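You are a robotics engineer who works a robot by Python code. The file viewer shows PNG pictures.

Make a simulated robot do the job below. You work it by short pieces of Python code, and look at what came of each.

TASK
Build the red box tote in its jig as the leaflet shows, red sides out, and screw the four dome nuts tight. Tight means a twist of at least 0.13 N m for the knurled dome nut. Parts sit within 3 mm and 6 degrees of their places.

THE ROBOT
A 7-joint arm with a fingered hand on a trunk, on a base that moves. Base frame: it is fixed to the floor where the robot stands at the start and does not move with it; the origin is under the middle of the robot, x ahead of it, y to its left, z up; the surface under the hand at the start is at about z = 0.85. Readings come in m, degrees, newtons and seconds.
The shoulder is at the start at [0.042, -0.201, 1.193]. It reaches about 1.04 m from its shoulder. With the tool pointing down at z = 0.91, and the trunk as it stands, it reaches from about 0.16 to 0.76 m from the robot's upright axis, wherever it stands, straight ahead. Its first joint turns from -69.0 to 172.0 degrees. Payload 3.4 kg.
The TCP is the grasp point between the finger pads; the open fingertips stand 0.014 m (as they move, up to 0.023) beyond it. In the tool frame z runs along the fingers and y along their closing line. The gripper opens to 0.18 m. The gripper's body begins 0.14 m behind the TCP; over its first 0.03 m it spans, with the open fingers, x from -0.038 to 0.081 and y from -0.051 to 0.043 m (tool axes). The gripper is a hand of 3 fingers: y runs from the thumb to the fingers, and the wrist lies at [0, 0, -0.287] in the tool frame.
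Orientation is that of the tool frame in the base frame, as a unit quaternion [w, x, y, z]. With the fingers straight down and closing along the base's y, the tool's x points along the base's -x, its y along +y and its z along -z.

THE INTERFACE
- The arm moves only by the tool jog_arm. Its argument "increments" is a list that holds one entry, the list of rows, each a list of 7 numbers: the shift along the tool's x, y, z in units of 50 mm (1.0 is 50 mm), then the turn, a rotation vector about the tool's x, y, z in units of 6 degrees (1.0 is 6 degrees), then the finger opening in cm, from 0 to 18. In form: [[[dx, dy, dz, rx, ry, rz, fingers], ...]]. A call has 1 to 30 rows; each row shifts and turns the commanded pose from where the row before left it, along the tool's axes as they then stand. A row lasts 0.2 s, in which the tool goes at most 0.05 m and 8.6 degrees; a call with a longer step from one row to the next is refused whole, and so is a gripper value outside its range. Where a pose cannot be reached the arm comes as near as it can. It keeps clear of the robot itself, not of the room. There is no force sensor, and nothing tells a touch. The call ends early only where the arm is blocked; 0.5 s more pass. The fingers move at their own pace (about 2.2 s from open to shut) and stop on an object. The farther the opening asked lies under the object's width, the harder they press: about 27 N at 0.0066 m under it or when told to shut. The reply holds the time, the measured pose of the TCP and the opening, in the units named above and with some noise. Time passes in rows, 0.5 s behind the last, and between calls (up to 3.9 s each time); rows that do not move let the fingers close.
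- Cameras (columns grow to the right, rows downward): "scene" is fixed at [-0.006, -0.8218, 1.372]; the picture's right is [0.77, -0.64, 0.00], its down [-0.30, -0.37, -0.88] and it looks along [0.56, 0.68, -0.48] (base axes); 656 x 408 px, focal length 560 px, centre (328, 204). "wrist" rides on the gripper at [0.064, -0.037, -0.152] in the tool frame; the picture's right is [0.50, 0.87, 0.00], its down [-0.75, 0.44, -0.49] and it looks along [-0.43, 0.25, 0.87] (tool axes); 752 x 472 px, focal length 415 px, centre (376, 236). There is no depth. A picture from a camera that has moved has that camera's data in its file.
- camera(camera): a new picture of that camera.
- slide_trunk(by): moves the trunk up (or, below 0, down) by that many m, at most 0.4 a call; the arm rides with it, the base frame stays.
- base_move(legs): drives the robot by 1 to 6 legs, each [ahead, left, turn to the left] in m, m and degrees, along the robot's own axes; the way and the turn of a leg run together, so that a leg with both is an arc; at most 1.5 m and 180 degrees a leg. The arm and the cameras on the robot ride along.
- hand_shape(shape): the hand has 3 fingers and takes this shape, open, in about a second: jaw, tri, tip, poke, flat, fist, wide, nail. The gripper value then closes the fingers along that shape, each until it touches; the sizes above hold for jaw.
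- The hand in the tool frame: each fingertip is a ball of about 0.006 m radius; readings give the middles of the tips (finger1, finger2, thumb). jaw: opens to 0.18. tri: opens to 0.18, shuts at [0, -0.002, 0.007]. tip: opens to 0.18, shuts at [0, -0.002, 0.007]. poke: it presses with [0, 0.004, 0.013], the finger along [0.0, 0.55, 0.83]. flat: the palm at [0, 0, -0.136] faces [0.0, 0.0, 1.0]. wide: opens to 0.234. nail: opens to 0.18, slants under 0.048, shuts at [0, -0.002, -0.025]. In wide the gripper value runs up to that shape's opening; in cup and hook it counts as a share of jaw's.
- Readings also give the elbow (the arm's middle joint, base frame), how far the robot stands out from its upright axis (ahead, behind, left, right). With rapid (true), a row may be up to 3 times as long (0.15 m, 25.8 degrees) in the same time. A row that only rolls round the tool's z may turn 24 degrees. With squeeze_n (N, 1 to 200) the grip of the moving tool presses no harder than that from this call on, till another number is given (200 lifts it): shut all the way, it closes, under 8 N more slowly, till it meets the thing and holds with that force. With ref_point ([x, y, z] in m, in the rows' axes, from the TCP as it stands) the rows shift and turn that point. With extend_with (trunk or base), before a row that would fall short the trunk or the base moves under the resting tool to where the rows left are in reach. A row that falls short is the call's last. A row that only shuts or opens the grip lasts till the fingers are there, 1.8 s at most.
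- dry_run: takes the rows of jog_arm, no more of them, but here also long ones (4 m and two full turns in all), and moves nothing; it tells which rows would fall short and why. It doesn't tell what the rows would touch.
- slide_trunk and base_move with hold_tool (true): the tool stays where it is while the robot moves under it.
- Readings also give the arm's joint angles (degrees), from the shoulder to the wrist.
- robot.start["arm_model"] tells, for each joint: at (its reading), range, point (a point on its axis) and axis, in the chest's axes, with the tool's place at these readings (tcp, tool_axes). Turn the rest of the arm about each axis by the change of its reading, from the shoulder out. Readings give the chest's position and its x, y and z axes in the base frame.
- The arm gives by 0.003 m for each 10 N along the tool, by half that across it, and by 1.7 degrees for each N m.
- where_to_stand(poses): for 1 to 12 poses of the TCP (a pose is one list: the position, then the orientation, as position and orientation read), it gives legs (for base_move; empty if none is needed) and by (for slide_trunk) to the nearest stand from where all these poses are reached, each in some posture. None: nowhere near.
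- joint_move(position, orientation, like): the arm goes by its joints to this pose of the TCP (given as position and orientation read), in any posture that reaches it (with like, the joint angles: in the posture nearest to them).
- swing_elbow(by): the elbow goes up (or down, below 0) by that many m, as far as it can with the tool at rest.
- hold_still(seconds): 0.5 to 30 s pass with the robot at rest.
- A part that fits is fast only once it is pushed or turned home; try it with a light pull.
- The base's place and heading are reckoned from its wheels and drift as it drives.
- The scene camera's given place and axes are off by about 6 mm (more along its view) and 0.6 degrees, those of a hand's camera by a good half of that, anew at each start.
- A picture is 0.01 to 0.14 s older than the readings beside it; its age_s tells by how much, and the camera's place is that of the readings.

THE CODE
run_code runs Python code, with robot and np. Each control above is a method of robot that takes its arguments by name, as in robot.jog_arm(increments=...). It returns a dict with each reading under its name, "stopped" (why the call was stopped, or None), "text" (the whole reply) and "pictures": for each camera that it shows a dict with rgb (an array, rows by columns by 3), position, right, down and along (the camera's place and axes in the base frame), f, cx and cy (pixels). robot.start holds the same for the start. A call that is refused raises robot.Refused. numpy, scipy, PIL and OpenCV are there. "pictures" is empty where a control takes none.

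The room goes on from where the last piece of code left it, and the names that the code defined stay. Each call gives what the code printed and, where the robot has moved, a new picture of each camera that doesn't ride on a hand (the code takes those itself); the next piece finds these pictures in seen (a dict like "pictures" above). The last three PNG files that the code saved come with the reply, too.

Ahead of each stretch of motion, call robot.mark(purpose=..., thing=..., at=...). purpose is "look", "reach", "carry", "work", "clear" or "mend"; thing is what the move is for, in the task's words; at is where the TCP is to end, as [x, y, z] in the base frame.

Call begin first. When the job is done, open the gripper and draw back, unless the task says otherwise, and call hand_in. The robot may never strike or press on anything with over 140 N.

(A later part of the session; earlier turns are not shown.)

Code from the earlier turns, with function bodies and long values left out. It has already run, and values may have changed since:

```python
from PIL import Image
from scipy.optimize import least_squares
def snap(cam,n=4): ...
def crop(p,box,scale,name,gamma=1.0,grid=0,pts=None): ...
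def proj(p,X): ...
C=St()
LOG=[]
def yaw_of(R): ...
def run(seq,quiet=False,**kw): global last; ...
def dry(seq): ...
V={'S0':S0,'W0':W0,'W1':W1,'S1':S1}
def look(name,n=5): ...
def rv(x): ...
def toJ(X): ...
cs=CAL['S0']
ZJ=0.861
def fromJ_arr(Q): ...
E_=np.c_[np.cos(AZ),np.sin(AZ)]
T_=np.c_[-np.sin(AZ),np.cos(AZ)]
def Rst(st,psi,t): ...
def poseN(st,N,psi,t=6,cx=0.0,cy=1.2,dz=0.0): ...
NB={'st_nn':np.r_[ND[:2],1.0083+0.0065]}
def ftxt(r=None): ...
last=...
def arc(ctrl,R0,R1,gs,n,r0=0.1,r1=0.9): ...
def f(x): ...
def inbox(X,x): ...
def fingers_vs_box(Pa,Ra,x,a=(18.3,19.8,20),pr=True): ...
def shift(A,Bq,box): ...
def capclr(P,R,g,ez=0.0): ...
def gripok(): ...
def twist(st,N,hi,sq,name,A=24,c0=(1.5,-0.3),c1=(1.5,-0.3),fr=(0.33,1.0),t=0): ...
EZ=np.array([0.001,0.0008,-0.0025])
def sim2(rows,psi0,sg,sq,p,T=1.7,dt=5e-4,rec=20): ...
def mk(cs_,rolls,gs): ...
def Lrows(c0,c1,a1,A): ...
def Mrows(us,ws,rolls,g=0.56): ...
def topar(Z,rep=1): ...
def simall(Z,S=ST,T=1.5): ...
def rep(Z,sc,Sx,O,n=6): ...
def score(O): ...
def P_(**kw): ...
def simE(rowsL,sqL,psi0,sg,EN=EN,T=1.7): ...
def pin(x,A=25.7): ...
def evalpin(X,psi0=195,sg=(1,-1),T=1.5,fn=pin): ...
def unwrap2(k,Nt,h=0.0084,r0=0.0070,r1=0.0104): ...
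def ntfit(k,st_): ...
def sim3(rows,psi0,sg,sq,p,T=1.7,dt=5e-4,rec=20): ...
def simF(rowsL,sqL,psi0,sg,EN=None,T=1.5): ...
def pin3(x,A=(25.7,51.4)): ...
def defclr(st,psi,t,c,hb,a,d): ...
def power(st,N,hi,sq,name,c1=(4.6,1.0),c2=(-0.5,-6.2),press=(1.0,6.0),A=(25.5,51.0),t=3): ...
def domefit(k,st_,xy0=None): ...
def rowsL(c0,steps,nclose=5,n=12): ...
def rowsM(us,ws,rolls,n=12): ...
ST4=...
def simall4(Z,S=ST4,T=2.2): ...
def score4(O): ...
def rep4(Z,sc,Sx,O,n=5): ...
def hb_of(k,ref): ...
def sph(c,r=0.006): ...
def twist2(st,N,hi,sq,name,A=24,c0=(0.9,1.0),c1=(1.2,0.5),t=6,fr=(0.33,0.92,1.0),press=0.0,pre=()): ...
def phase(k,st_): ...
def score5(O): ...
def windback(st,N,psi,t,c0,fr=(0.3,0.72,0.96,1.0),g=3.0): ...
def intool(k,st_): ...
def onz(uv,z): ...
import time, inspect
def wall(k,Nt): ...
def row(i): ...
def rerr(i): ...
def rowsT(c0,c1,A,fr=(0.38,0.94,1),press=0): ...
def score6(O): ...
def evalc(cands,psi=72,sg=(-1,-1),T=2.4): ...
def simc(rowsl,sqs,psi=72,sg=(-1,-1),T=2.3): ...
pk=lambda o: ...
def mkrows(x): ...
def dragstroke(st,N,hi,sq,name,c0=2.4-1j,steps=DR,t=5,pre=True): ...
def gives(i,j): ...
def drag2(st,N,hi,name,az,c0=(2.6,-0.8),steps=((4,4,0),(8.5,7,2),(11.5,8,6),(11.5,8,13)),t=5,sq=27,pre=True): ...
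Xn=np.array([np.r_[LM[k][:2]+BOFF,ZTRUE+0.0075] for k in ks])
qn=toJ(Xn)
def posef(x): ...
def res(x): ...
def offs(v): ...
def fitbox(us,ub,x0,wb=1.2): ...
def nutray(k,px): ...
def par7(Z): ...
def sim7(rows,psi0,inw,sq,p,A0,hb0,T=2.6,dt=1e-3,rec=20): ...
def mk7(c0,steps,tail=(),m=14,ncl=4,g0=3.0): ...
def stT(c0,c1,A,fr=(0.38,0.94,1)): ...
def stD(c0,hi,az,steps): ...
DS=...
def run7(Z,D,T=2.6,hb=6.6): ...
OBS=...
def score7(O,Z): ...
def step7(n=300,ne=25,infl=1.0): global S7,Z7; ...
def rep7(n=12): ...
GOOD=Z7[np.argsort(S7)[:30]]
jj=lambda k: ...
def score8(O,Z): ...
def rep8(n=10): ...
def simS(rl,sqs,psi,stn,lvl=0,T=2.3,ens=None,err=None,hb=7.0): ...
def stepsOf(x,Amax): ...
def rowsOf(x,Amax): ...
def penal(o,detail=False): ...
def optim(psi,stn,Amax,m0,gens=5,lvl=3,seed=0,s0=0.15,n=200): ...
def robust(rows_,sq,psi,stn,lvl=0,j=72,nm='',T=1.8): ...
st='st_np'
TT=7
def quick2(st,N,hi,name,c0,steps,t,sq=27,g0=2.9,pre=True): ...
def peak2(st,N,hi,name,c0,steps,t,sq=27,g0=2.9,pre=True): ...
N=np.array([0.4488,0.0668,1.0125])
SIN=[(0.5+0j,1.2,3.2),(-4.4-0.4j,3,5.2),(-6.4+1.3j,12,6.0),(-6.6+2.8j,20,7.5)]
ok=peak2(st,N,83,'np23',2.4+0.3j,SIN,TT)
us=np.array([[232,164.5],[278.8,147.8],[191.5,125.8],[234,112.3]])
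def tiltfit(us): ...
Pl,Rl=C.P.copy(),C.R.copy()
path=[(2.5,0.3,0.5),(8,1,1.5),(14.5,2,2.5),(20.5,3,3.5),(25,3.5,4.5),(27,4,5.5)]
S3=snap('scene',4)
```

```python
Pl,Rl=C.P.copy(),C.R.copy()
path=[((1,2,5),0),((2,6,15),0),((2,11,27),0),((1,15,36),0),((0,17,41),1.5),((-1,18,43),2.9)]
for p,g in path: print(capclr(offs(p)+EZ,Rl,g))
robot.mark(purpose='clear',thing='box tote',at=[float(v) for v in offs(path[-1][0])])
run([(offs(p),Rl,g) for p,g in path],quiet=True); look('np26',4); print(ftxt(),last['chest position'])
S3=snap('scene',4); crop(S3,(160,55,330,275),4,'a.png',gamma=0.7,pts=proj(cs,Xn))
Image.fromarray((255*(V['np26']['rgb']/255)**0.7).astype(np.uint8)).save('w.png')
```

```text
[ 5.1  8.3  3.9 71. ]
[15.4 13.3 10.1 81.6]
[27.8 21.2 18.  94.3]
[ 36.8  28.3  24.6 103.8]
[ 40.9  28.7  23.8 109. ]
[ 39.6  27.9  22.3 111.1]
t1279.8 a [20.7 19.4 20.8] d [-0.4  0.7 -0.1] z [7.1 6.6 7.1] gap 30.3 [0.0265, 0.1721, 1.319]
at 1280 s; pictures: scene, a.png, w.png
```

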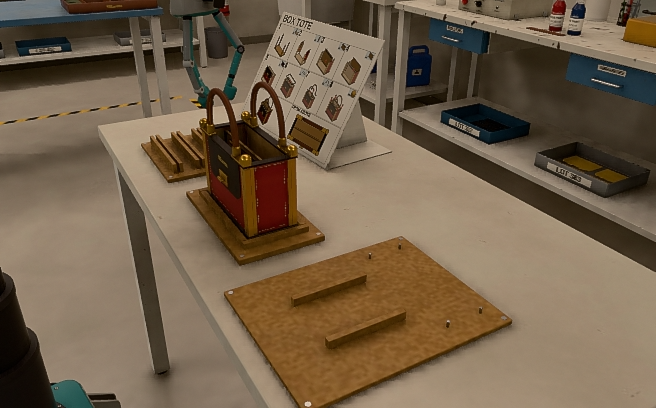

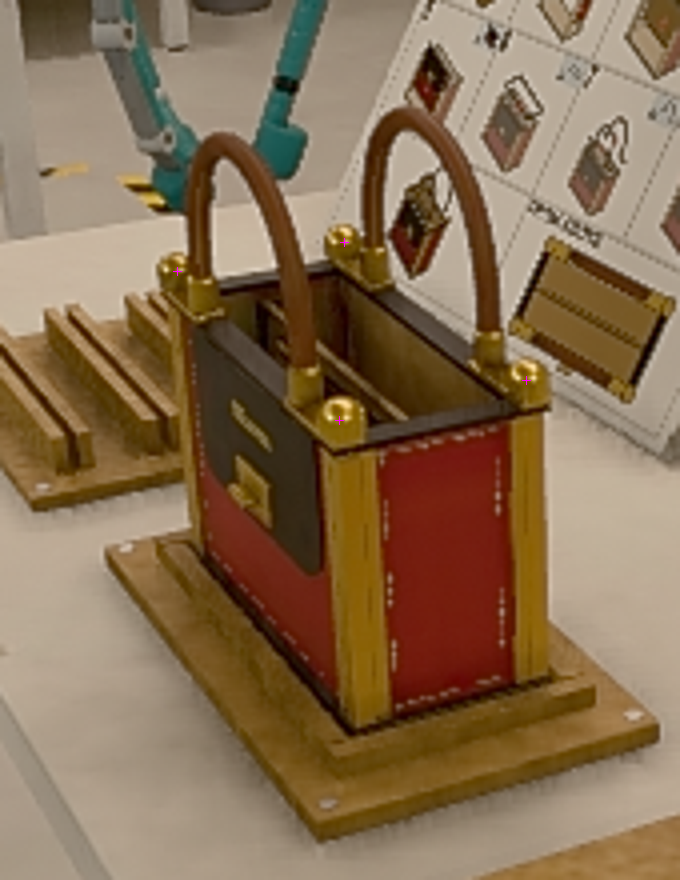

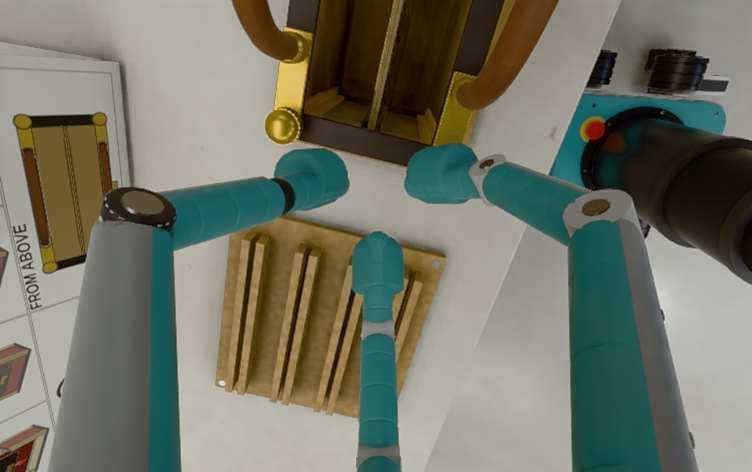

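```python
src=inspect.getsource(sim7)
src=src.replace("mu,v0,k,kr,ct,Kn,kzf,tr=[g(q) for q in('mu','v0','k','kr','ct','Kn','kzf','tr')]","mu,v0,k,kr,ct,Kn,kzf,tr,ta=[g(q) for q in('mu','v0','k','kr','ct','Kn','kzf','tr','ta')]").replace("s+(a-s)*np.where(F<0.97*Fq,dt/0.05,0).astype(f4)","s+(a-s)*dt/ta").replace("def sim7","def sim9")
exec(src); sim7_old=sim7; sim7=sim9
PK7=['mu','v0','k','kr','ct','fs','ff','Kn','W','kzf','tr','sig','A0','ta']
LO7=np.log([0.35,0.2,0.9,0.5,0.035,0.75,0.7,5.0,3.5,2.0,0.15,2,8,0.08]); HI7=np.log([1.3,12,3.0,4,0.3,1.25,1.08,9,10,12,0.7,10,45,5])
def rowsMP(r):
    r=np.array(r); out=[]
    for q in [r[4]]*2+list(r[5:]): h=-(q[0]+1j*q[1])*np.exp(1j*np.radians(q[2])); out.append([h.real,h.imag,q[2],0 if q[3]<1 else q[3],q[4]])
    return np.array(out+[out[-1]]*(14-len(out)))
DS['M']=(rowsMP(ST4['M'][0]),255,'st_nn',24,1,0); DS['P']=(rowsMP(ST4['P'][0]),236,'st_pn',24,0,1)
DS['d']=(mk7(2.4+0.3j,SIN),83,'st_np',27,3,4)
SIN0=[(2.6+0j,1.2,2.6),(-4.2-0.7j,2,4.8),(-6.4+1.2j,12,5.0),(-6.4+2.8j,20,7.8)]
DS['c']=(mk7(2.5+0.4j,SIN0,[SIN0[-1],(0.5,20,1,3.0),(1,20,0,3.0)],ncl=2),84,'st_np',27,3,4)
OBS['M']=((14.9,8.3,11.8,-1.8,-3.8),1.4,0)
def shifted(v,e): r=v[0].copy(); r[:,0]-=e.real; r[:,1]-=e.imag; return (r,)+v[1:]
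OFF=[0.75*np.exp(1j*np.radians(a)) for a in (90,210,330)]
DS3={(k,i):shifted(v,e) for k,v in DS.items() for i,e in enumerate(OFF)}
def score9(Z,detail=False):
    O3=run7(Z,DS3,T=2.25); hub=lambda r:np.where(np.abs(r)<2,r*r,4*np.abs(r)-4).clip(0,10); SS=[]
    for i in range(3):
        O={k:O3[k,i] for k in DS}; S={}; off=lambda k,j:np.hypot(O[k][j,:,7],O[k][j,:,8])
        for k,(m,s,dA) in OBS.items():
            o=O[k]; S[k]=hub((o[jj(k),:,2:7]-np.array(m))/s).sum(1)*0.6+hub((o[jj(k),:,1]-o[0,:,1]-dA)/1.5)*(2 if k=='a' else 0.6)+3*(off(k,min(jj(k)+15,112))>8.5)
        S['a']=S['a']+hub((O['a'][jj('a'),:,12]-5.0)/0.8)
        dA=O['b'][-1,:,1]-O['b'][0,:,1]; S['b']=np.minimum(hub((dA-4.6)/2),hub((dA-19.6)/3)+1)*0.6+np.clip(9-O['b'][jj('b')+3,:,5],0,8)*0.5
        for k in 'JRUPd': S[k]=np.clip(O[k][jj(k)+3,:,2:5].mean(1)-4,0,7)*0.8
        S['U']=S['U']+0.5*hub((O['U'][-1,:,1]-O['U'][0,:,1]-10)/3); S['c']=0.7*hub((O['c'][-1,:,1]-O['c'][0,:,1])/1.5); SS.append(S)
    S={k:-2*np.log(np.mean([np.exp(-0.5*s[k]) for s in SS],0)) for k in SS[0]}; S['mu']=((np.log(par7(Z)['mu'])-np.log(0.75))/0.45)**2
    return (sum(S.values()),S,O3) if detail else sum(S.values())
t0=time.time(); rng=np.random.default_rng(5)
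Z9=(np.log(np.c_[np.exp(np.log([0.3,0.3,0.9,0.05,0.035,0.75,0.7,5.5,3.5,2.0,0.15,1.5,8])+(np.log([1.2,25,3.0,2.5,0.25,1.25,1.05,9,10,12,0.6,14,40])-np.log([0.3,0.3,0.9,0.05,0.035,0.75,0.7,5.5,3.5,2.0,0.15,1.5,8]))*GOOD[rng.integers(30,size=160)]),np.ones(160)])-LO7)/(HI7-LO7)
Z9=np.clip(Z9+0.15*rng.standard_normal(Z9.shape),0,1); Z9[:,13]=rng.random(160); S9=score9(Z9); print(np.sort(S9)[:8].round(1),time.time()-t0)
def step9(n=140,ne=18):
    global Z9,S9
    e_=Z9[np.argsort(S9)[:ne]]; Zn=np.clip(e_[rng.integers(ne,size=n)]+0.6*(e_[rng.integers(ne,size=n)]-e_[rng.integers(ne,size=n)])+0.04*rng.standard_normal((n,14)),0,1)
    Z9=np.vstack([Z9,Zn]); S9=np.r_[S9,score9(Zn)]; print(np.sort(S9)[[0,5,17]].round(1),'%.0fs'%(time.time()-t0))
step9(); step9()
```

```text
[72.1 76.2 77.  77.1 77.5 79.6 80.3 80.7] 16.574384450912476
[70.2 77.  79.6] 31s
[64.7 72.  75.1] 44s
at 1280 s; pictures: none, as the robot has not moved
```

```python
t0=time.time()
for _ in range(3): step9()
```

```text
[64.7 69.5 71.4] 18s
[63.1 65.9 69.3] 33s
[63.1 64.9 66.3] 48s
at 1280 s; pictures: none, as the robot has not moved
```

```python
t0=time.time()
for _ in range(2): step9()
def rep9(n=14):
    Zb=Z9[np.argsort(S9)[:n]]; sc_,S,O3=score9(Zb,True); p=par7(Zb)
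    for i in range(n): print('%.1f'%sc_[i],' '.join('%s %.2f'%(k,v[i]) for k,v in p.items()),'|',' '.join('%s:%.0f'%(k,v[i]) for k,v in S.items()),'| lvl0 %.0f'%(8+p['sig'][i]*p['A0'][i]),' '.join('%s %s'%(k,'/'.join('%.0f'%O3[k,j][:,i,0].max() for j in range(3))) for k in 'Uab'))
rep9()
```

```text
[62.8 64.2 65.2] 15s
[62.8 63.4 64.7] 33s
62.8 mu 0.47 v0 0.40 k 1.53 kr 0.65 ct 0.10 fs 0.97 ff 1.06 Kn 7.24 W 6.29 kzf 2.69 tr 0.15 sig 4.20 A0 23.95 ta 0.08 | E:2 I:2 K:4 L:4 X:4 Y:4 Z:6 a:12 M:10 b:4 J:2 R:2 U:2 P:2 d:2 c:1 mu:1 | lvl0 109 U 112/118/115 a 136/106/115 b 160/88/107
62.8 mu 0.45 v0 0.59 k 1.76 kr 1.99 ct 0.04 fs 1.07 ff 1.04 Kn 8.13 W 8.86 kzf 5.36 tr 0.54 sig 5.88 A0 17.41 ta 0.11 | E:2 I:1 K:4 L:4 X:4 Y:3 Z:6 a:13 M:10 b:5 J:2 R:2 U:3 P:2 d:2 c:0 mu:1 | lvl0 110 U 119/125/127 a 147/122/91 b 167/73/92
62.9 mu 0.44 v0 0.43 k 1.76 kr 1.12 ct 0.04 fs 1.12 ff 1.02 Kn 8.15 W 9.51 kzf 6.20 tr 0.15 sig 6.35 A0 14.29 ta 0.11 | E:2 I:1 K:4 L:4 X:4 Y:4 Z:6 a:12 M:13 b:4 J:1 R:2 U:2 P:1 d:2 c:1 mu:1 | lvl0 99 U 111/120/119 a 143/133/67 b 167/56/70
63.1 mu 0.47 v0 1.30 k 1.93 kr 2.49 ct 0.04 fs 0.98 ff 1.07 Kn 7.45 W 8.63 kzf 3.66 tr 0.55 sig 2.89 A0 39.71 ta 0.08 | E:3 I:2 K:4 L:3 X:5 Y:3 Z:7 a:13 M:9 b:4 J:2 R:2 U:2 P:2 d:2 c:1 mu:1 | lvl0 123 U 126/131/124 a 146/105/104 b 157/74/95
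63.3 mu 0.46 v0 0.78 k 1.65 kr 0.88 ct 0.08 fs 0.96 ff 1.05 Kn 7.38 W 7.61 kzf 3.83 tr 0.24 sig 3.52 A0 31.75 ta 0.13 | E:2 I:1 K:4 L:3 X:4 Y:3 Z:6 a:14 M:10 b:5 J:2 R:2 U:3 P:2 d:2 c:1 mu:1 | lvl0 120 U 116/123/120 a 142/109/99 b 153/78/99
63.4 mu 0.43 v0 0.40 k 1.76 kr 1.67 ct 0.04 fs 1.15 ff 1.06 Kn 8.42 W 9.43 kzf 6.17 tr 0.54 sig 7.85 A0 9.82 ta 0.12 | E:2 I:1 K:4 L:4 X:4 Y:3 Z:5 a:12 M:10 b:4 J:2 R:2 U:2 P:2 d:2 c:2 mu:2 | lvl0 85 U 114/118/122 a 147/56/70 b 175/62/73
63.6 mu 0.45 v0 0.59 k 1.95 kr 1.96 ct 0.04 fs 1.11 ff 1.05 Kn 8.22 W 9.49 kzf 3.88 tr 0.65 sig 5.99 A0 17.11 ta 0.08 | E:2 I:1 K:4 L:3 X:4 Y:3 Z:6 a:13 M:10 b:5 J:1 R:2 U:2 P:2 d:2 c:1 mu:1 | lvl0 110 U 124/132/126 a 147/111/81 b 168/68/82
63.7 mu 0.44 v0 1.52 k 1.99 kr 2.37 ct 0.04 fs 1.07 ff 1.08 Kn 7.97 W 9.31 kzf 4.29 tr 0.70 sig 3.43 A0 32.90 ta 0.09 | E:3 I:2 K:4 L:3 X:5 Y:3 Z:7 a:12 M:11 b:5 J:2 R:2 U:2 P:1 d:2 c:0 mu:1 | lvl0 121 U 123/130/125 a 147/59/92 b 169/67/86
63.8 mu 0.43 v0 0.35 k 1.71 kr 1.21 ct 0.08 fs 1.05 ff 1.07 Kn 6.95 W 8.90 kzf 4.23 tr 0.15 sig 4.76 A0 19.83 ta 0.14 | E:2 I:1 K:4 L:4 X:5 Y:3 Z:7 a:11 M:13 b:4 J:2 R:2 U:2 P:1 d:2 c:1 mu:2 | lvl0 102 U 107/115/114 a 132/77/105 b 159/83/97
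63.8 mu 0.46 v0 1.57 k 1.74 kr 1.53 ct 0.05 fs 1.06 ff 1.07 Kn 7.54 W 8.73 kzf 3.33 tr 0.68 sig 2.45 A0 43.97 ta 0.09 | E:2 I:1 K:4 L:4 X:4 Y:3 Z:6 a:13 M:10 b:5 J:2 R:2 U:2 P:2 d:2 c:2 mu:1 | lvl0 116 U 117/123/125 a 135/69/82 b 191/68/84
63.9 mu 0.43 v0 0.31 k 1.61 kr 1.38 ct 0.04 fs 1.11 ff 1.02 Kn 8.30 W 7.66 kzf 4.87 tr 0.41 sig 5.83 A0 15.45 ta 0.08 | E:2 I:1 K:4 L:4 X:4 Y:4 Z:6 a:13 M:10 b:4 J:1 R:2 U:2 P:2 d:2 c:1 mu:2 | lvl0 98 U 105/115/117 a 139/54/64 b 167/53/67
64.0 mu 0.46 v0 0.67 k 1.71 kr 1.66 ct 0.04 fs 1.07 ff 1.04 Kn 8.08 W 8.80 kzf 4.43 tr 0.26 sig 5.17 A0 20.26 ta 0.10 | E:2 I:1 K:4 L:4 X:4 Y:3 Z:6 a:14 M:10 b:4 J:2 R:2 U:2 P:2 d:2 c:2 mu:1 | lvl0 113 U 119/126/128 a 143/138/89 b 173/73/91
64.1 mu 0.44 v0 0.33 k 1.79 kr 1.38 ct 0.05 fs 1.07 ff 1.08 Kn 8.04 W 8.43 kzf 3.10 tr 0.38 sig 5.83 A0 16.57 ta 0.08 | E:2 I:2 K:4 L:3 X:5 Y:3 Z:6 a:12 M:12 b:4 J:2 R:2 U:2 P:1 d:2 c:1 mu:1 | lvl0 105 U 116/123/120 a 144/62/73 b 166/60/76
64.2 mu 0.46 v0 1.37 k 2.12 kr 2.78 ct 0.04 fs 1.13 ff 1.08 Kn 8.48 W 10.00 kzf 8.18 tr 0.70 sig 4.79 A0 22.18 ta 0.08 | E:3 I:2 K:4 L:3 X:5 Y:3 Z:6 a:13 M:9 b:5 J:2 R:2 U:2 P:2 d:2 c:1 mu:1 | lvl0 114 U 133/138/132 a 155/62/92 b 184/69/90
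at 1280 s; pictures: none, as the robot has not moved
```

```python
t0=time.time(); B9=Z9[np.argsort(S9)[[0,1,2,3,4,6,8,11]]]
EN=B9[[0,1,2,3,4,5,6,7,0,1]]; ER=np.r_[0.9*np.exp(1j*np.radians(np.arange(0,360,45))),0,0]; NCL=2
lo=np.array([12,-1,-2.5, 0,0,0,0, -12,-9,-12,-9,-12,-9,-12,-9, 0,0,0,0.]); hi_=np.array([27,4.5,2.5, 24,24,24,24, 5,4,5,4,5,4,5,4, 13,13,13,13.])
def rowsOf(x,Amax): s=stepsOf(x,Amax); return mk7(x[1]+1j*x[2],s,[s[-1],(0.5,s[-1][1],1,3.0),(1,s[-1][1],0,3.0)],ncl=NCL,m=14)
def penal(o,detail=False):
    j1=52+10*NCL; oo=o[20:j1]; P=lambda v:np.clip(v,0,4).mean(1)
    T_=[P(-oo[...,5:7].min((0,3))-6.0)*2,P(oo[...,7].max(0)-6.5)*2,P(np.abs(oo[...,8]).max(0)-3)*2,P(oo[15:,...,5:7].max((0,3))-2.8)*3,P(oo[...,10:12].max((0,3))-5)*0.7,P(-oo[...,10:12].min((0,3))-1.2)*2,P(4.0-oo[...,14].min(0))*3]
    return np.array(T_).T if detail else sum(T_)
def optim(psi,stn,Amax,m0,gens=5,lvl=2,seed=0,s0=0.15,n=200):
    rng=np.random.default_rng(seed); m_=(m0-lo)/(hi_-lo); s_=np.full(len(lo),s0); p=par7(EN); T=1.15+0.2*NCL
    for gen in range(gens):
        U=np.clip(m_+s_*rng.standard_normal((n,len(lo))),0,1); U[0]=m_; X=lo+(hi_-lo)*U; o=simS([rowsOf(x,Amax) for x in X],X[:,0],psi,stn,lvl,T=T,ens=EN,err=ER); dA=o[-1,...,1]-o[0,...,1]; pen=penal(o)
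        ex_=(o[...,0].max(0)-8)/p['sig']-p['A0']-lvl; dA2=np.clip(np.where(dA>0.3,dA,np.minimum(ex_,0.3))*p['sig']/5,-4,8)
        val=0.85*dA2.mean(1)+0.15*dA2.min(1)-pen; e_=np.argsort(-val)[:22]; m_=U[e_].mean(0); s_=0.85*U[e_].std(0)+0.25*s_
    xm=lo+(hi_-lo)*m_; o=simS([rowsOf(xm,Amax)],[xm[0]],psi,stn,lvl,T=T,ens=EN,err=ER)
    print(stn,psi,'best %.1f'%val[e_[0]],xm[:3].round(1),[(complex(np.round(c,1)),round(float(A),1),round(float(p_),1)) for c,A,p_ in stepsOf(xm,Amax)]); print('  dA',(o[-1,0,:,1]-o[0,0,:,1]).round(1),'pk',o[:,0,:,0].max(0).round(0),'pen',penal(o,True).round(1),'%.0fs'%(time.time()-t0)); return xm
x0=np.array([20,1.8,0.3, 3,7,12,8, 0.5,-0.8,-1.5,-2.3,-4.5,-2.5,-4.5,-2, 5,8,9.5,10])
xo=optim(170,'st_np',30,x0,gens=10,s0=0.13)
```

```text
st_np 170 best 1.2 [25.9  1.8  0.6] [((0.5+0.4j), 2.0, 4.3), ((1.8+0.1j), 6.7, 5.0), ((1.7+2.1j), 17.6, 7.5), ((2-1.2j), 30.0, 2.2)]
  dA [0.6 1.9 1.2 1.1 0.  2.6 2.1 0.6 1.5 2.3] pk [123. 135. 112. 133. 127. 140. 124. 126. 129. 138.] pen [[0. 0. 0. 0. 0. 0. 0.]] 42s
at 1280 s; pictures: none, as the robot has not moved
```

```python
t0=time.time()
x0=np.array([23,2.2,0.3, 2,5,12,9, 0.5,0,-4.5,0,-6.3,1.2,-6.5,2, 3.5,5,6,7.5])
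xn=optim(256,'st_nn',30,x0,gens=10,s0=0.11)
```

```text
st_nn 256 best 3.4 [26.5  2.6  0.8] [((-0.7+1.5j), 1.6, 3.9), ((-2.7+1.8j), 5.2, 3.7), ((-5.5+2.4j), 21.9, 3.6), ((-7.2+1.4j), 30.0, 7.0)]
  dA [10.7  5.1  2.5  0.   0.   2.7  7.5 10.3  6.1  4.2] pk [162. 153. 128. 120. 118. 139. 148. 177. 143. 148.] pen [[0. 0. 0. 0. 0. 0. 0.]] 44s
at 1280 s; pictures: none, as the robot has not moved
```

```python
t0=time.time(); lo[2]=-3.5
x0=np.array([22,1.5,-1.2, 2,5,10,7, -1,-0.5,-5,0,-6.5,1.5,-6.5,2.5, 4.5,6,7,8])
xi=optim(85,'st_np',26,x0,gens=12,s0=0.12)
```

```text
st_np 85 best 2.6 [26.5  2.3  0.3] [((-0.5+1.7j), 1.8, 4.1), ((-4+1.5j), 4.6, 3.4), ((-6.4+2.4j), 19.5, 4.4), ((-5.9+3.6j), 26.0, 8.5)]
  dA [9.1 5.  2.5 0.  0.  1.  6.6 7.9 5.1 3.4] pk [155. 152. 128. 113. 109. 129. 144. 165. 139. 143.] pen [[0. 0. 0. 0. 0. 0. 0.]] 58s
at 1280 s; pictures: none, as the robot has not moved
```

```python
t0=time.time()
x0=np.array([17,3,0.3, 3,7,12,8, 2,-0.8,0,-2.3,-2.5,-3,-3,-3, 5,8,9,9])
xo2=optim(165,'st_np',26,x0,gens=8,s0=0.13,seed=3)
x0=np.array([24,2,0.5, 8,12,14,12, 2,0,2,-1,1,-2,0,-3, 3,5,6,7])
xo3=optim(185,'st_np',46,x0,gens=8,s0=0.13,seed=4)
```

```text
st_np 165 best 0.1 [20.9  2.1  1. ] [((1.6-1.1j), 4.1, 4.8), ((2.1-0.7j), 9.9, 6.6), ((2.3-0.3j), 19.8, 5.7), ((0.5-1j), 26.0, 2.9)]
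  dA [0.1 1.  0.7 0.  0.  1.5 1.1 0.  0.6 1. ] pk [105. 129. 119. 124. 116. 133. 120. 123. 117. 129.] pen [[0. 0. 0. 0. 0. 0. 0.]] 38s
st_np 185 best 2.2 [25.5  1.8  0.3] [((3-0.3j), 4.5, 2.4), ((3.2+2.2j), 13.6, 5.7), ((2.6+2.4j), 26.7, 6.1), ((1.2+0j), 40.7, 3.9)]
  dA [1.  4.  2.8 4.1 1.2 4.7 3.3 1.6 2.9 4.6] pk [124. 149. 127. 144. 133. 152. 127. 134. 136. 151.] pen [[0.1 0.3 0.  0.  0.  0.  0. ]] 68s
at 1280 s; pictures: none, as the robot has not moved
```

```python
t0=time.time()
xo4=optim(190,'st_np',48,xo3,gens=14,s0=0.09,seed=6,lvl=4)
```

```text
st_np 190 best 1.6 [24.5  1.5  0. ] [((2.5+1.4j), 2.4, 3.1), ((2.9+1.9j), 10.5, 6.9), ((3+3.8j), 21.8, 10.6), ((1.4-0.3j), 39.8, 2.5)]
  dA [0.6 2.7 1.9 3.4 0.4 3.  2.9 1.  2.4 3.4] pk [128. 151. 134. 148. 136. 153. 130. 142. 140. 152.] pen [[0.1 0.2 0.  0.  0.  0.  0. ]] 77s
at 1280 s; pictures: none, as the robot has not moved
```

```python
t0=time.time()
xo5=optim(180,'st_np',40,xo4,gens=8,s0=0.07,seed=7,lvl=4)
x0=xn.copy(); x0[3:7]=[3,9,17,12]
xn2=optim(258,'st_nn',44,x0,gens=8,s0=0.09,seed=8,lvl=4)
```

```text
st_np 180 best 1.9 [24.5  1.4 -0.1] [((2.6+1.6j), 1.1, 2.9), ((3.2+2.2j), 6.7, 6.4), ((2.5+3.9j), 17.3, 11.0), ((1-0.4j), 40.0, 1.7)]
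  dA [0.6 3.2 2.2 3.7 0.5 3.  3.2 0.9 2.8 3.7] pk [127. 154. 136. 148. 136. 154. 131. 142. 142. 155.] pen [[0.1 0.1 0.  0.  0.  0.  0. ]] 46s
st_nn 258 best 2.1 [25.6  2.7  0.8] [((-0.2+1.2j), 2.3, 2.0), ((-1.4+1.8j), 5.2, 2.2), ((-5.9+2.9j), 27.0, 3.5), ((-5.6+1.3j), 40.9, 7.3)]
  dA [7.2 3.5 0.7 0.  0.  1.  5.5 6.5 4.6 2.4] pk [159. 155. 129. 122. 122. 141. 148. 168. 145. 148.] pen [[0. 0. 0. 0. 0. 0. 0.]] 94s
at 1280 s; pictures: none, as the robot has not moved
```

```python
print('tau A a1 a2 a3 d1 d2 cx cy Fz bx by lean X hb')
for nm,x_,psi,stn,Am in (('xo5',xo5,180,'st_np',40),('xo3',xo3,185,'st_np',46),('xn',xn,256,'st_nn',30)):
    o=simS([rowsOf(x_,Am)],[x_[0]],psi,stn,3,T=1.7,ens=B9[[1]],err=np.zeros(1)*1j)
    for j in (25,35,40,45,50,55,60,63,66,69,72): print(nm,'%.2f'%(j*.02),o[j,0,0].round(1))
```

```text
tau A a1 a2 a3 d1 d2 cx cy Fz bx by lean X hb
xo5 0.50 [16.6 20.4 12.8  8.9 11.6  0.4  0.3  2.4 -0.5  0.1  0.6 -0.2 -0.2  2.3  7. ]
xo5 0.70 [17.3 20.4 12.7  8.5 11.1  0.5 -0.   2.5 -0.3  5.9  0.1 -0.4 -0.4  1.6  6.8]
xo5 0.80 [14.5 20.4 13.   8.5 10.8  0.5 -0.4  2.7  0.  10.1  0.  -0.4 -0.6  0.6  6.7]
xo5 0.90 [18.6 20.4 13.3  8.4 10.5  0.3 -1.   3.   0.2 14.5  0.  -0.5 -0.7  0.7  6.6]
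xo5 1.00 [31.1 20.4 13.6  8.3 10.2 -0.1 -1.6  3.2  0.4 19.6  0.1 -0.5 -0.8  2.3  6.4]
xo5 1.10 [58.  20.4 14.   8.3  9.7 -0.5 -2.5  3.3  0.7 25.   0.3 -0.6 -0.9  6.1  6.3]
xo5 1.20 [83.7 20.4 14.3  8.   9.2 -1.4 -3.6  3.7  0.8 22.4  0.5 -0.5 -0.8  9.4  6.3]
xo5 1.26 [94.7 20.4 14.5  7.5  9.  -2.4 -4.2  4.   0.6 14.8  0.7 -0.2 -0.6 10.7  6.5]
xo5 1.32 [90.2 20.4 14.6  6.7  9.1 -3.9 -4.9  4.7  0.   9.9  1.4  0.1 -0.1  9.9  6.6]
xo5 1.38 [75.1 20.4 14.6  5.7  9.2 -5.3 -5.3  5.2 -0.6  7.1  2.3  0.2  0.4  9.   6.7]
xo5 1.44 [134.   20.7  15.6   6.   10.   -6.   -5.6   5.6  -0.9   6.7   2.9   0.3   0.8   8.8   6.7]
xo3 0.50 [19.  20.4 13.4  8.5 10.9  0.4  0.5  2.9 -0.   0.1  0.6 -0.2 -0.2  2.6  7. ]
xo3 0.70 [24.4 20.4 13.2  7.9 10.7 -0.1  0.3  3.1 -0.3  5.   0.3 -0.1 -0.2  2.3  6.9]
xo3 0.80 [28.1 20.4 13.4  7.6 10.6 -0.6 -0.2  3.4 -0.3  8.7  0.2 -0.1 -0.1  2.3  6.8]
xo3 0.90 [41.4 20.4 13.8  7.6 10.2 -1.  -1.   3.7  0.1 12.8  0.3 -0.4 -0.3  3.9  6.6]
xo3 1.00 [55.6 20.4 14.3  7.5  9.5 -1.5 -2.1  4.   0.4 15.2  0.4 -0.5 -0.5  6.   6.6]
xo3 1.10 [72.2 20.4 14.6  7.3  9.  -2.2 -3.1  4.3  0.6 15.3  0.6 -0.4 -0.5  9.1  6.5]
xo3 1.20 [82.1 20.4 14.9  6.9  8.4 -3.1 -4.2  4.7  0.7 14.5  0.9 -0.2 -0.3 11.6  6.6]
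xo3 1.26 [76.8 20.4 15.   6.5  8.2 -3.9 -4.7  5.1  0.5 13.8  1.3  0.  -0.  11.4  6.6]
xo3 1.32 [69.3 20.4 15.   5.9  8.2 -4.8 -5.1  5.4  0.2 13.   1.8  0.1  0.3 11.6  6.6]
xo3 1.38 [59.9 20.4 15.   5.4  8.1 -5.6 -5.4  5.7 -0.1 12.5  2.3  0.1  0.7 11.7  6.6]
xo3 1.44 [129.3  20.4  16.    6.    8.9  -6.   -5.7   5.9  -0.2  12.5   2.5   0.2   1.   11.7   6.6]
xn 0.50 [19.7 20.4 14.2  7.5 10.3  0.7  0.8  3.8  0.3  0.2 -0.2  0.3 -0.6  2.5  7. ]
xn 0.70 [56.4 20.4 13.6  7.5  9.8  0.8  0.8  3.4  0.4  7.6 -0.2  0.4 -1.2  8.6  6.8]
xn 0.80 [77.8 20.4 13.4  7.7  9.6  0.8  0.7  3.2  0.4 10.3 -0.1  0.5 -1.9 11.9  6.7]
xn 0.90 [93.  20.4 13.4  7.8  9.5  0.7  0.5  3.1  0.5  9.7 -0.   0.6 -2.5 14.1  6.7]
xn 1.00 [115.4  20.4  13.3   7.9   9.5   0.2   0.3   3.1   0.3   9.4   0.2   0.7  -3.1  17.5   6.7]
xn 1.10 [138.3  21.8  13.3   7.8   9.5  -0.7  -0.2   3.2   0.   10.8   0.5   1.   -3.7  21.9   6.7]
xn 1.20 [137.7  23.6  13.    7.9   9.7  -1.5  -0.6   2.9  -0.2  11.6   0.9   1.1  -4.1  23.9   6.5]
xn 1.26 [111.3  23.6  12.3   8.8  10.1  -1.3  -0.7   1.7  -0.   13.3   1.1   0.6  -4.1  21.4   6.2]
xn 1.32 [83.  23.6 11.1  9.8 10.7 -1.2 -0.3  0.3 -0.3 15.   0.8  0.5 -3.7 19.   5.9]
xn 1.38 [57.1 23.6  9.9 10.9 10.9 -0.9  0.  -1.1 -0.3 16.6  0.6  0.4 -3.2 15.8  5.6]
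xn 1.44 [33.5 23.6 10.  12.7 11.7 -0.5  0.3 -2.2 -0.2 16.6  0.5  0.3 -2.8 13.3  5.4]
at 1280 s; pictures: none, as the robot has not moved
```

```python
t0=time.time()
def penal(o,detail=False):
    j1=52+10*NCL; oo=o[20:j1]; P=lambda v:np.clip(v,0,4).mean(1)
    T_=[P(-oo[...,5:7].min((0,3))-9.0)*2,P(oo[...,7].max(0)-7.5)*2,P(np.abs(oo[...,8]).max(0)-3)*2,P(oo[15:,...,5:7].max((0,3))-2.8)*3,P(oo[...,10:12].max((0,3))-5)*0.7,P(-oo[...,10:12].min((0,3))-1.2)*2,P(4.0-oo[...,14].min(0))*3]
    return np.array(T_).T if detail else sum(T_)
def optim(psi,stn,Amax,m0,gens=5,lvl=2,seed=0,s0=0.15,n=220):
    rng=np.random.default_rng(seed); m_=(m0-lo)/(hi_-lo); s_=np.full(len(lo),s0); p=par7(EN); T=1.01+0.2*NCL
    for gen in range(gens):
        U=np.clip(m_+s_*rng.standard_normal((n,len(lo))),0,1); U[0]=m_; X=lo+(hi_-lo)*U; o=simS([rowsOf(x,Amax) for x in X],X[:,0],psi,stn,lvl,T=T,ens=EN,err=ER); dA=o[-1,...,1]-o[0,...,1]; pen=penal(o)
        ex_=(o[...,0].max(0)-8)/p['sig']-p['A0']-lvl; dA2=np.clip(np.where(dA>0.3,dA,np.minimum(ex_,0.3))*p['sig']/5,-6,8)
        val=0.85*dA2.mean(1)+0.15*dA2.min(1)-pen; e_=np.argsort(-val)[:22]; m_=U[e_].mean(0); s_=0.85*U[e_].std(0)+0.25*s_
    xm=lo+(hi_-lo)*m_; o=simS([rowsOf(xm,Amax)],[xm[0]],psi,stn,lvl,T=T,ens=EN,err=ER)
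    print(stn,psi,'best %.1f'%val[e_[0]],xm[:3].round(1),[(complex(np.round(c,1)),round(float(A),1),round(float(p_),1)) for c,A,p_ in stepsOf(xm,Amax)]); print('  dA',(o[-1,0,:,1]-o[0,0,:,1]).round(1),'pk',o[:,0,:,0].max(0).round(0),'pen',penal(o,True).round(1),'%.0fs'%(time.time()-t0)); return xm
lo[0]=9; hi_[1]=6; hi_[7:15:2]=7
x0=np.array([14,3,0, 6,16,18,16, 3,0,3.5,-0.5,3,-1,2,-1.5, 1.5,3,4,4])
xl=optim(196,'st_np',56,x0,gens=14,s0=0.11,seed=9,lvl=3)
o=simS([rowsOf(xl,56)],[xl[0]],196,'st_np',3,T=1.7,ens=B9[[1]],err=np.zeros(1)*1j)
for j in (25,35,40,45,50,55,60,63,66,69,72,75): print('%.2f'%(j*.02),o[j,0,0].round(1))
```

```text
st_np 196 best 3.9 [15.7  1.1  0.5] [((2.2-0j), 4.5, 3.4), ((3.3-0.4j), 18.1, 2.5), ((5-1.2j), 39.0, 0.8), ((0.8+0.7j), 56.0, 3.2)]
  dA [4.8 6.  3.9 4.3 1.1 3.6 5.3 6.  5.2 4.1] pk [141. 163. 143. 145. 135. 150. 142. 160. 143. 153.] pen [[0. 0. 0. 0. 0. 0. 0.]] 73s
0.50 [ 9.3 20.4 14.  10.9 11.8  0.   0.4  1.8  0.5  0.1  0.4 -0.1 -0.1  1.6  7. ]
0.70 [19.7 20.4 13.9 10.4 11.6 -0.5  0.2  2.   0.3  6.7  0.1 -0.  -0.   1.2  6.8]
0.80 [32.  20.4 14.2 10.1 11.7 -1.1 -0.3  2.4  0.2  8.6  0.1  0.   0.   0.7  6.7]
0.90 [57.7 20.4 14.5  9.7 11.6 -2.2 -1.2  3.   0.1  6.9  0.1  0.   0.1  1.   6.8]
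1.00 [87.  20.4 14.9  9.  11.4 -3.5 -2.4  3.7 -0.   5.1  0.2  0.   0.2  1.3  6.8]
1.10 [117.1  20.4  15.3   8.   11.   -5.2  -3.8   4.6  -0.2   3.    0.2   0.1   0.2   1.5   6.9]
1.20 [137.7  21.7  15.5   7.   10.6  -6.7  -5.1   5.3  -0.4   3.3   0.5   0.2   0.4   3.9   6.9]
1.26 [152.6  24.1  15.4   6.8  10.3  -7.   -5.5   5.4  -0.3   6.    0.9   0.2   0.6   7.7   6.8]
1.32 [143.7  24.5  15.    7.   10.2  -7.1  -6.    4.9   0.1   7.2   1.1   0.2   0.8   8.1   6.6]
1.38 [122.3  24.5  14.3   7.7  10.4  -6.7  -6.5   3.9   0.6   7.    0.8   0.1   0.9   7.4   6.4]
1.44 [123.2  24.5  14.2   9.2  11.3  -6.2  -6.6   2.8   0.9   7.    0.4   0.1   0.8   3.6   6.2]
1.50 [55.7 24.5 15.9 10.8 13.1 -2.5 -4.7  2.3  0.2  3.2  0.7 -0.2  0.4  3.5  5.9]
at 1280 s; pictures: none, as the robot has not moved
```

```python
t0=time.time(); TOP=Z9[np.argsort(S9)[:40]]; rg=np.random.default_rng(1); EN3=np.tile(TOP,(4,1)); ER3=0.7*(rg.standard_normal(160)+1j*rg.standard_normal(160))
def robust(rows_,sq,psi,stn,lvl=3,nm='',T=2.2,jr=None):
    o=simS([rows_],[sq],psi,stn,lvl,T=T,ens=EN3,err=ER3)[:,0]; jr=jr or 51+10*NCL; oo=o[20:jr+2]; p=par7(EN3)
    bad=(oo[...,2:5].mean(2).min(0)<7)|(oo[...,5:7].max((0,2))>5)|(np.hypot(oo[...,7],oo[...,8]).max(0)>9); lv=8+p['sig']*o[-1,:,1]; pk_=o[:jr,:,0].max(0)
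    print('%-6s'%nm,'slip %.2f'%bad.mean(),'pk',np.percentile(pk_,[10,50,90]).round(0),'level',np.percentile(lv,[10,50,90]).round(0),'dA',np.percentile(o[-1,:,1]-o[0,:,1],[10,50,90]).round(1),'tilt mm',np.percentile(np.abs(o[...,10:12]).max((0,2)),[50,90,99]).round(1))
robust(rowsOf(xl,56),xl[0],196,'st_np',nm='xl'); robust(rowsOf(xn,30),xn[0],256,'st_nn',nm='xn'); robust(rowsOf(xi,26),xi[0],85,'st_np',nm='xi'); robust(rowsOf(xl,56),xl[0],258,'st_nn',nm='xl@nn')
x0=xl.copy(); x0[0]=18; x0[7:15:2]-=[1,2,3,3]
xln=optim(258,'st_nn',54,x0,gens=10,s0=0.09,seed=10,lvl=4); robust(rowsOf(xln,54),xln[0],258,'st_nn',nm='xln')
```

```text
xl     slip 0.07 pk [116. 144. 168.] level [123. 145. 170.] dA [0.  4.7 7.9] tilt mm [ 1.5  3.4 20.2]
xn     slip 0.14 pk [103. 142. 162.] level [118. 142. 163.] dA [0.  3.4 7. ] tilt mm [ 1.3  9.3 25.5]
xi     slip 0.15 pk [ 96. 138. 156.] level [116. 138. 157.] dA [0.  2.5 6. ] tilt mm [ 1.  10.7 17.4]
xl@nn  slip 0.09 pk [111. 143. 168.] level [123. 143. 167.] dA [0.  4.3 7.8] tilt mm [ 1.3  3.9 21.2]
st_nn 258 best 4.2 [17.   2.   0.3] [((1.4+1.1j), 3.7, 4.4), ((2+1.9j), 16.0, 1.9), ((3.4+0.9j), 36.4, 1.1), ((-1.7+2.7j), 54.0, 3.8)]
  dA [5.8 5.7 3.8 4.8 1.6 3.8 5.4 7.2 5.3 4.3] pk [150. 168. 149. 149. 140. 157. 148. 171. 148. 160.] pen [[0. 0. 0. 0. 0. 0. 0.]] 52s
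xln    slip 0.10 pk [121. 149. 172.] level [127. 149. 173.] dA [0.  5.4 8.6] tilt mm [ 2.1  5.8 22.4]
at 1280 s; pictures: none, as the robot has not moved
```

```python
st='st_np'; N=np.array([0.4484,0.0661,1.0134]); TT=4; SL=[(2.2+0j,4.5,3.2),(3.3-0.4j,18,2.5),(5-1.0j,39,0.9),(0.9+0.6j,56,3.2)]
for hi in (196,200):
    print(hi,[capclr(poseN(st,N,hi-A,TT,c.real,c.imag)[0]+EZ,Rst(st,hi-A,TT),g)[[0,2]].tolist() for c,A,g in [(1.1+.5j,0,2.9)]+[(c,A,1.1) for c,A,p in SL]+[(0.9+0.6j,56,2.9),(4+0j,56,1.1)]])
Pe,Re=poseN(st,N,198,TT,1.1,0.4); P0=C.P.copy(); print(P0,Pe)
seq=arc([P0,P0+[-0.008,0.022,0.002],Pe+[0.0,0.03,0.045],Pe+[0,0.002,0.028],Pe],C.R,Re,2.9,13,r0=0.0,r1=0.8)
for P,R,g in seq: print(P.round(4),round(yaw_of(R)%360),g,capclr(P+EZ,R,g))
dry(seq)
```

```text
196 [[2.5, 9.0], [0.8, 11.7], [1.5, 18.1], [1.1, 11.9], [1.3, 6.6], [3.2, 6.6], [1.1, 4.6]]
200 [[1.9, 6.7], [0.7, 9.6], [1.3, 16.3], [1.1, 13.6], [1.3, 8.9], [3.8, 8.9], [1.1, 6.9]]
[0.4772 0.0775 1.0611] [0.447  0.0665 1.0203]
[0.476  0.0805 1.0614] 71 2.9 [ 40.5  28.6  20.5 113.6]
[0.4737 0.0843 1.0618] 82 2.9 [ 41.8  29.6  19.  118.5]
[0.4704 0.0879 1.0621] 96 2.9 [ 43.1  30.6  19.  123.6]
[0.466  0.0903 1.0621] 111 2.9 [ 44.2  31.3  21.6 124.5]
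[0.4612 0.0907 1.0612] 127 2.9 [ 44.   31.2  26.9 123.4]
[0.4565 0.0889 1.0591] 144 2.9 [ 41.4  29.8  33.  119.9]
[0.4526 0.0851 1.0554] 160 2.9 [ 36.4  25.3  35.4 114.3]
[0.4498 0.0802 1.0501] 174 2.9 [ 31.2  19.1  30.9 107.6]
[0.4481 0.0752 1.0437] 186 2.9 [22.8 13.5 21.3 99.5]
[0.4473 0.0711 1.0367] 195 2.9 [13.2  9.3 12.8 91.7]
[0.447  0.0684 1.03  ] 198 2.9 [ 6.8  7.   9.1 84.4]
[0.447  0.067  1.0243] 198 2.9 [ 4.   6.1  8.1 78.7]
[0.447  0.0665 1.0203] 198 2.9 [ 2.2  6.   7.8 74.8]
13 rows: every row is in reach
fingertips at the last pose, as now bent (base frame): [[0.469, 0.063, 1.013], [0.436, 0.052, 1.012], [0.442, 0.087, 1.01]]
at 1280 s; pictures: scene
```

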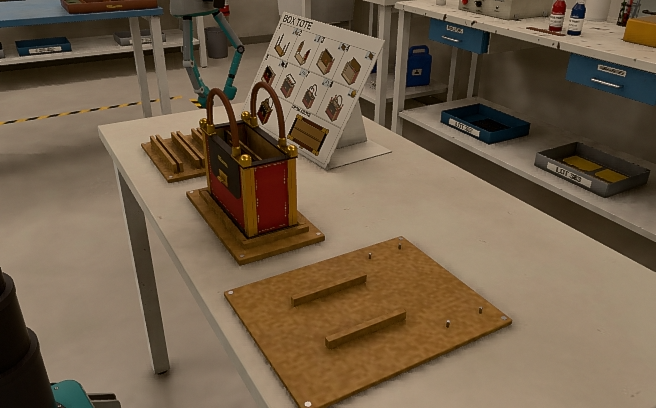

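```python
NB[st]=N.copy(); robot.mark(purpose='reach',thing='dome nut',at=[float(v) for v in Pe])
run(seq,quiet=True,rapid=True,squeeze_n=16); look('np27',5); print(ftxt()); print(intool('np27',st))
TB0=-60; SECT=((5,85),(115,185)); a=phase('np27',st); phase('np22',st); Image.fromarray(np.vstack([wall('np22',domefit('np22',st)[0])[0],a])).save('a.png')
crop(V['np27'],(280,90,480,290),4,'w.png',gamma=0.7); pass
```

```text
t1282.9 a [20.7 20.6 20.8] d [-0.4  0.2 -0.1] z [7.1 7.4 7.1] gap 30.5
nut in tool [-0.3  0.3  7. ] ez -2.8
(array([-0.2786,  0.2651,  6.9629]), array([0.447 , 0.0658, 1.0072]))
np27 psi 198 [0.447  0.0658 1.0072] ribs 9.6 0.1 outline 6.3 0.054
np22 psi 84 [0.4488 0.0668 1.0057] ribs 6.4 0.01 outline 11.0 0.12
at 1283 s; pictures: scene, a.png, w.png
```

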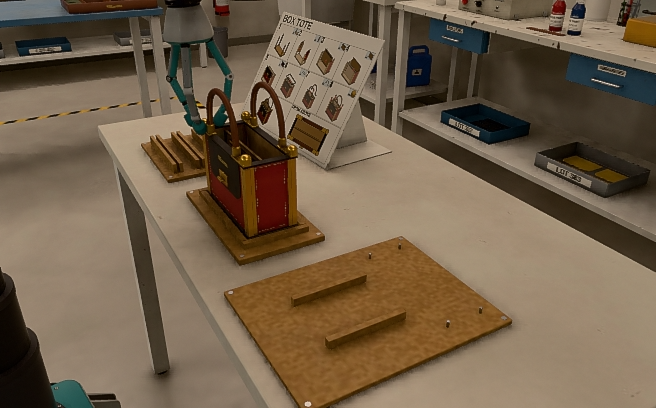

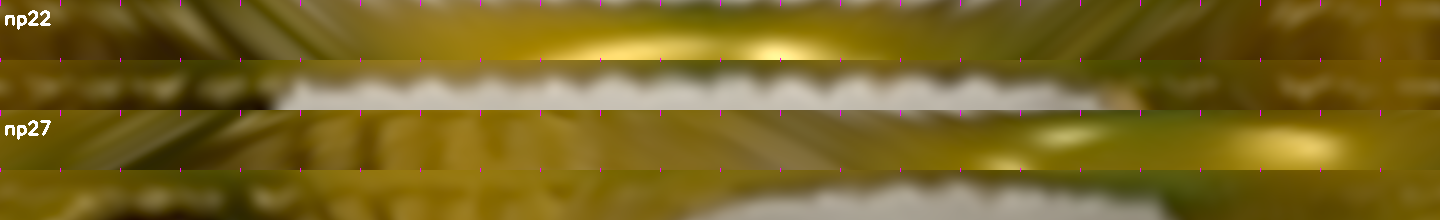

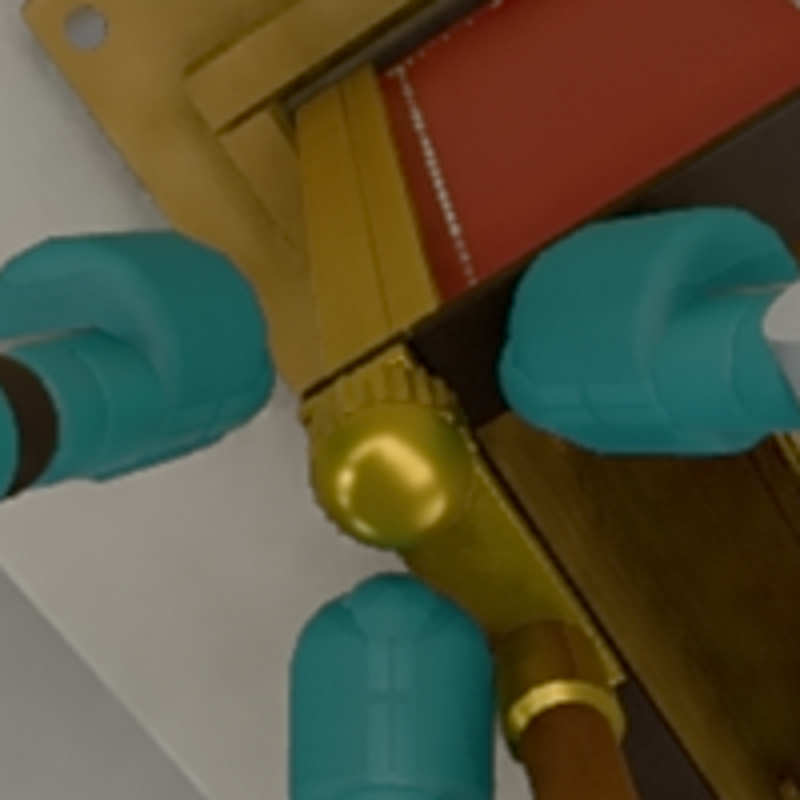

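```python
def long2(st,N,hi,name,c0,steps,t,sq=16,g0=2.9,pre=True):
    P_=lambda c,A,p,g:poseN(st,N,hi-A,t,c.real,c.imag,dz=-p)+(g,); cl,Al,pl=steps[-1]
    seq=([P_(c0,0,0,g0)] if pre else [])+[P_(c0,0,0,0)]+[P_(c,A,p,0) for c,A,p in steps]+[P_(cl,Al+0.5,pl,0),P_(1.2+0.4j,Al+0.5,0.3,g0),P_(1.5+0.3j,Al+0.5,0,g0)]
    robot.mark(purpose='work',thing='dome nut',at=[float(v) for v in seq[-1][0]]); t_=last['clock']
    run(seq,quiet=True,rapid=True,squeeze_n=sq); look(name,5); print(ftxt(),'dt %.1f'%(last['clock']-t_),last['chest position'])
    crop(V[name],(280,90,480,290),4,'w.png',gamma=0.7)
N=np.array([0.447,0.0658,1.0138]); NB[st]=N.copy()
long2(st,N,198,'np28',1.3+0.4j,SL,TT)
print(intool('np28',st)); old=[k for k in V if 'cmd' in V[k] and abs(yaw_of(V[k]['cmd'][1])%360-144)<3 and np.hypot(*(V[k]['cmd'][0][:2]-N[:2]))<0.006 and k.endswith('r')]; print(old)
SECT=((-45,35),(110,200)); A_=[phase(k,st) for k in old[-2:]+['np28']]; Image.fromarray(np.vstack(A_)).save('a.png')
```

```text
t1286.2 a [23.  19.7 22.2] d [-2.1  0.4  0.3] z [6.6 6.9 7.1] gap 32.0 dt 3.3 [0.0258, 0.1725, 1.3239]
nut in tool [ 1.7 -0.5  7. ] ez -2.4
(array([ 1.7292, -0.5235,  6.9989]), array([0.4477, 0.0663, 1.0068]))
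['T2r', 'U1r', 'X1r', 'Y1r']
X1r psi 144 [0.4468 0.0658 1.0055] ribs 10.6 0.069 outline 11.9 0.082
Y1r psi 144 [0.447  0.0656 1.0064] ribs 11.8 0.064 outline 11.6 0.073
np28 psi 141 [0.4477 0.0663 1.0068] ribs 8.3 0.041 outline 8.5 0.07
at 1286 s; pictures: scene, w.png, a.png
```

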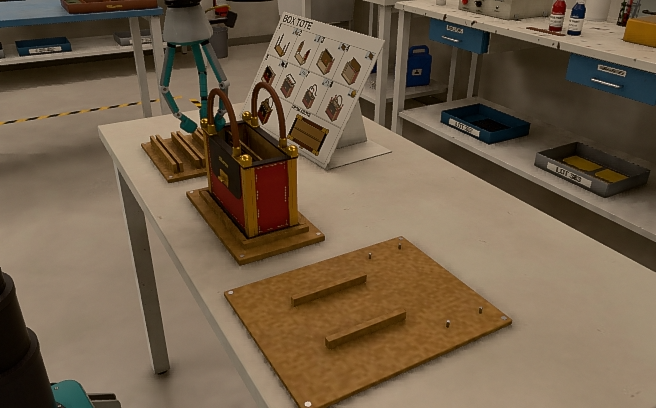

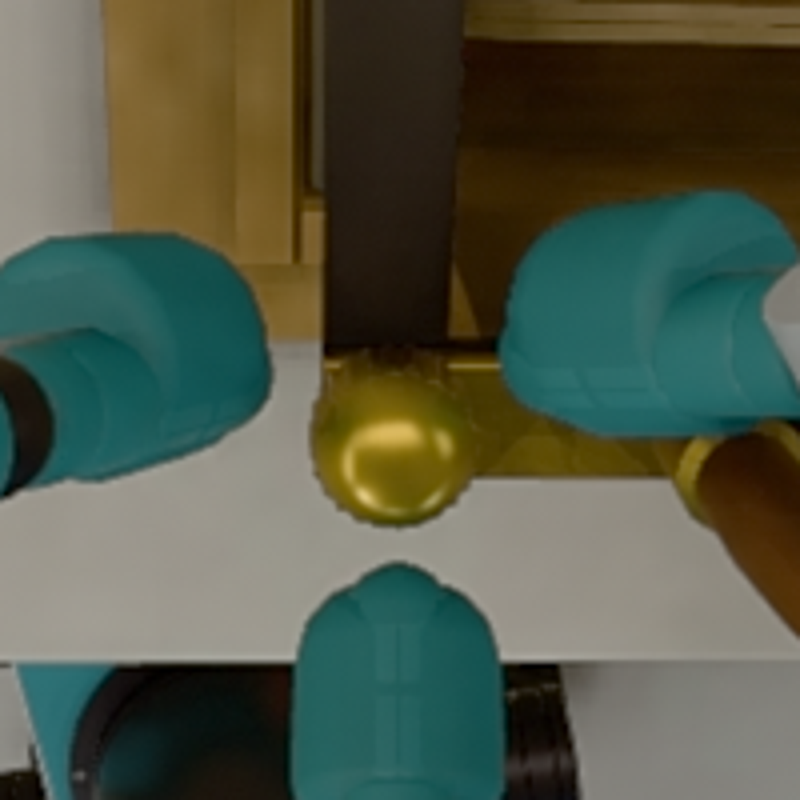

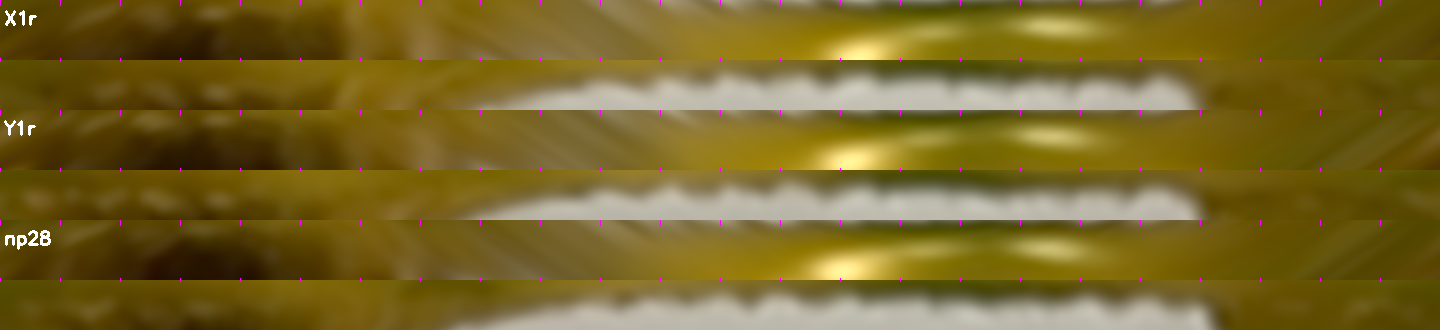

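```python
t0=time.time()
def penal(o,detail=False):
    j1=52+10*NCL; oo=o[20:j1]; P=lambda v:np.clip(v,0,4).mean(1)
    T_=[P(-oo[...,5:7].min((0,3))-10.0)*2,P(oo[...,7].max(0)-7.8)*2,P(np.abs(oo[...,8]).max(0)-3)*2,P(oo[15:,...,5:7].max((0,3))-2.8)*3,P(oo[...,10:12].max((0,3))-5)*0.7,P(-oo[...,10:12].min((0,3))-1.2)*2,P(4.0-oo[...,14].min(0))*3]
    return np.array(T_).T if detail else sum(T_)
ER=ER*0.7; hi_[3:7]=25
x0=xl.copy(); x0[0]=18; x0[1]=1.8; x0[3:7]=[8,17,21,18]
xl2=optim(202,'st_np',63,x0,gens=14,s0=0.08,seed=11,lvl=6); ER3*=0.75
robust(rowsOf(xl2,63),xl2[0],202,'st_np',lvl=6,nm='xl2'); robust(rowsOf(xl,56),xl[0],198,'st_np',lvl=6,nm='xl')
```

```text
st_np 202 best 4.0 [15.4  1.4  0.5] [((3+0.3j), 5.2, 2.5), ((4.2-0.2j), 20.9, 4.4), ((4.6-0.9j), 42.0, 0.4), ((0.6+0.8j), 63.0, 3.4)]
  dA [4.2 5.2 3.7 6.3 2.6 3.9 5.4 4.3 5.4 4.1] pk [151. 177. 161. 159. 151. 170. 157. 166. 157. 170.] pen [[0. 0. 0. 0. 0. 0. 0.]] 71s
xl2    slip 0.12 pk [132. 156. 183.] level [138. 159. 185.] dA [0.  4.5 8.5] tilt mm [ 2.6  8.  28.8]
xl     slip 0.04 pk [131. 148. 172.] level [136. 149. 172.] dA [0.  2.6 5.7] tilt mm [ 1.7  3.2 14. ]
at 1286 s; pictures: none, as the robot has not moved
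```

```python
SL2=[(3+0.3j,5.2,2.5),(4.1-0.2j,21,4.0),(4.6-0.8j,42,0.6),(0.7+0.8j,63,3.4)]
N=np.array([0.4472,0.0660,1.0136]); NB[st]=N.copy()
windback(st,N,202,TT,(1.4,0.5),fr=(0.15,0.42,0.72,0.93,1.0),g=2.9); look('np29',5); print(ftxt()); print(intool('np29',st))
SECT=((5,85),(140,215)); A_=[phase(k,st) for k in ('np27','np29')]; Image.fromarray(np.vstack(A_)).save('a.png')
Image.fromarray(np.hstack([crop(V[k],(335,160,425,240),7,'w.png',gamma=0.7) for k in('np27','np29')])).save('w.png')
```

```text
t1287.8 a [20.3 20.7 20.1] d [-0.1 -0.2  0. ] z [6.9 7.2 6.5] gap 29.9
nut in tool [2.7 1.5 7.1] ez -4.0
(array([2.7259, 1.545 , 7.092 ]), array([0.4488, 0.0655, 1.0084]))
np27 psi 198 [0.447  0.0658 1.0072] ribs 9.7 0.1 outline 7.2 0.086
np29 psi 202 [0.4488 0.0655 1.0084] ribs 9.3 0.108 outline 7.5 0.073
at 1288 s; pictures: scene, a.png, w.png
```

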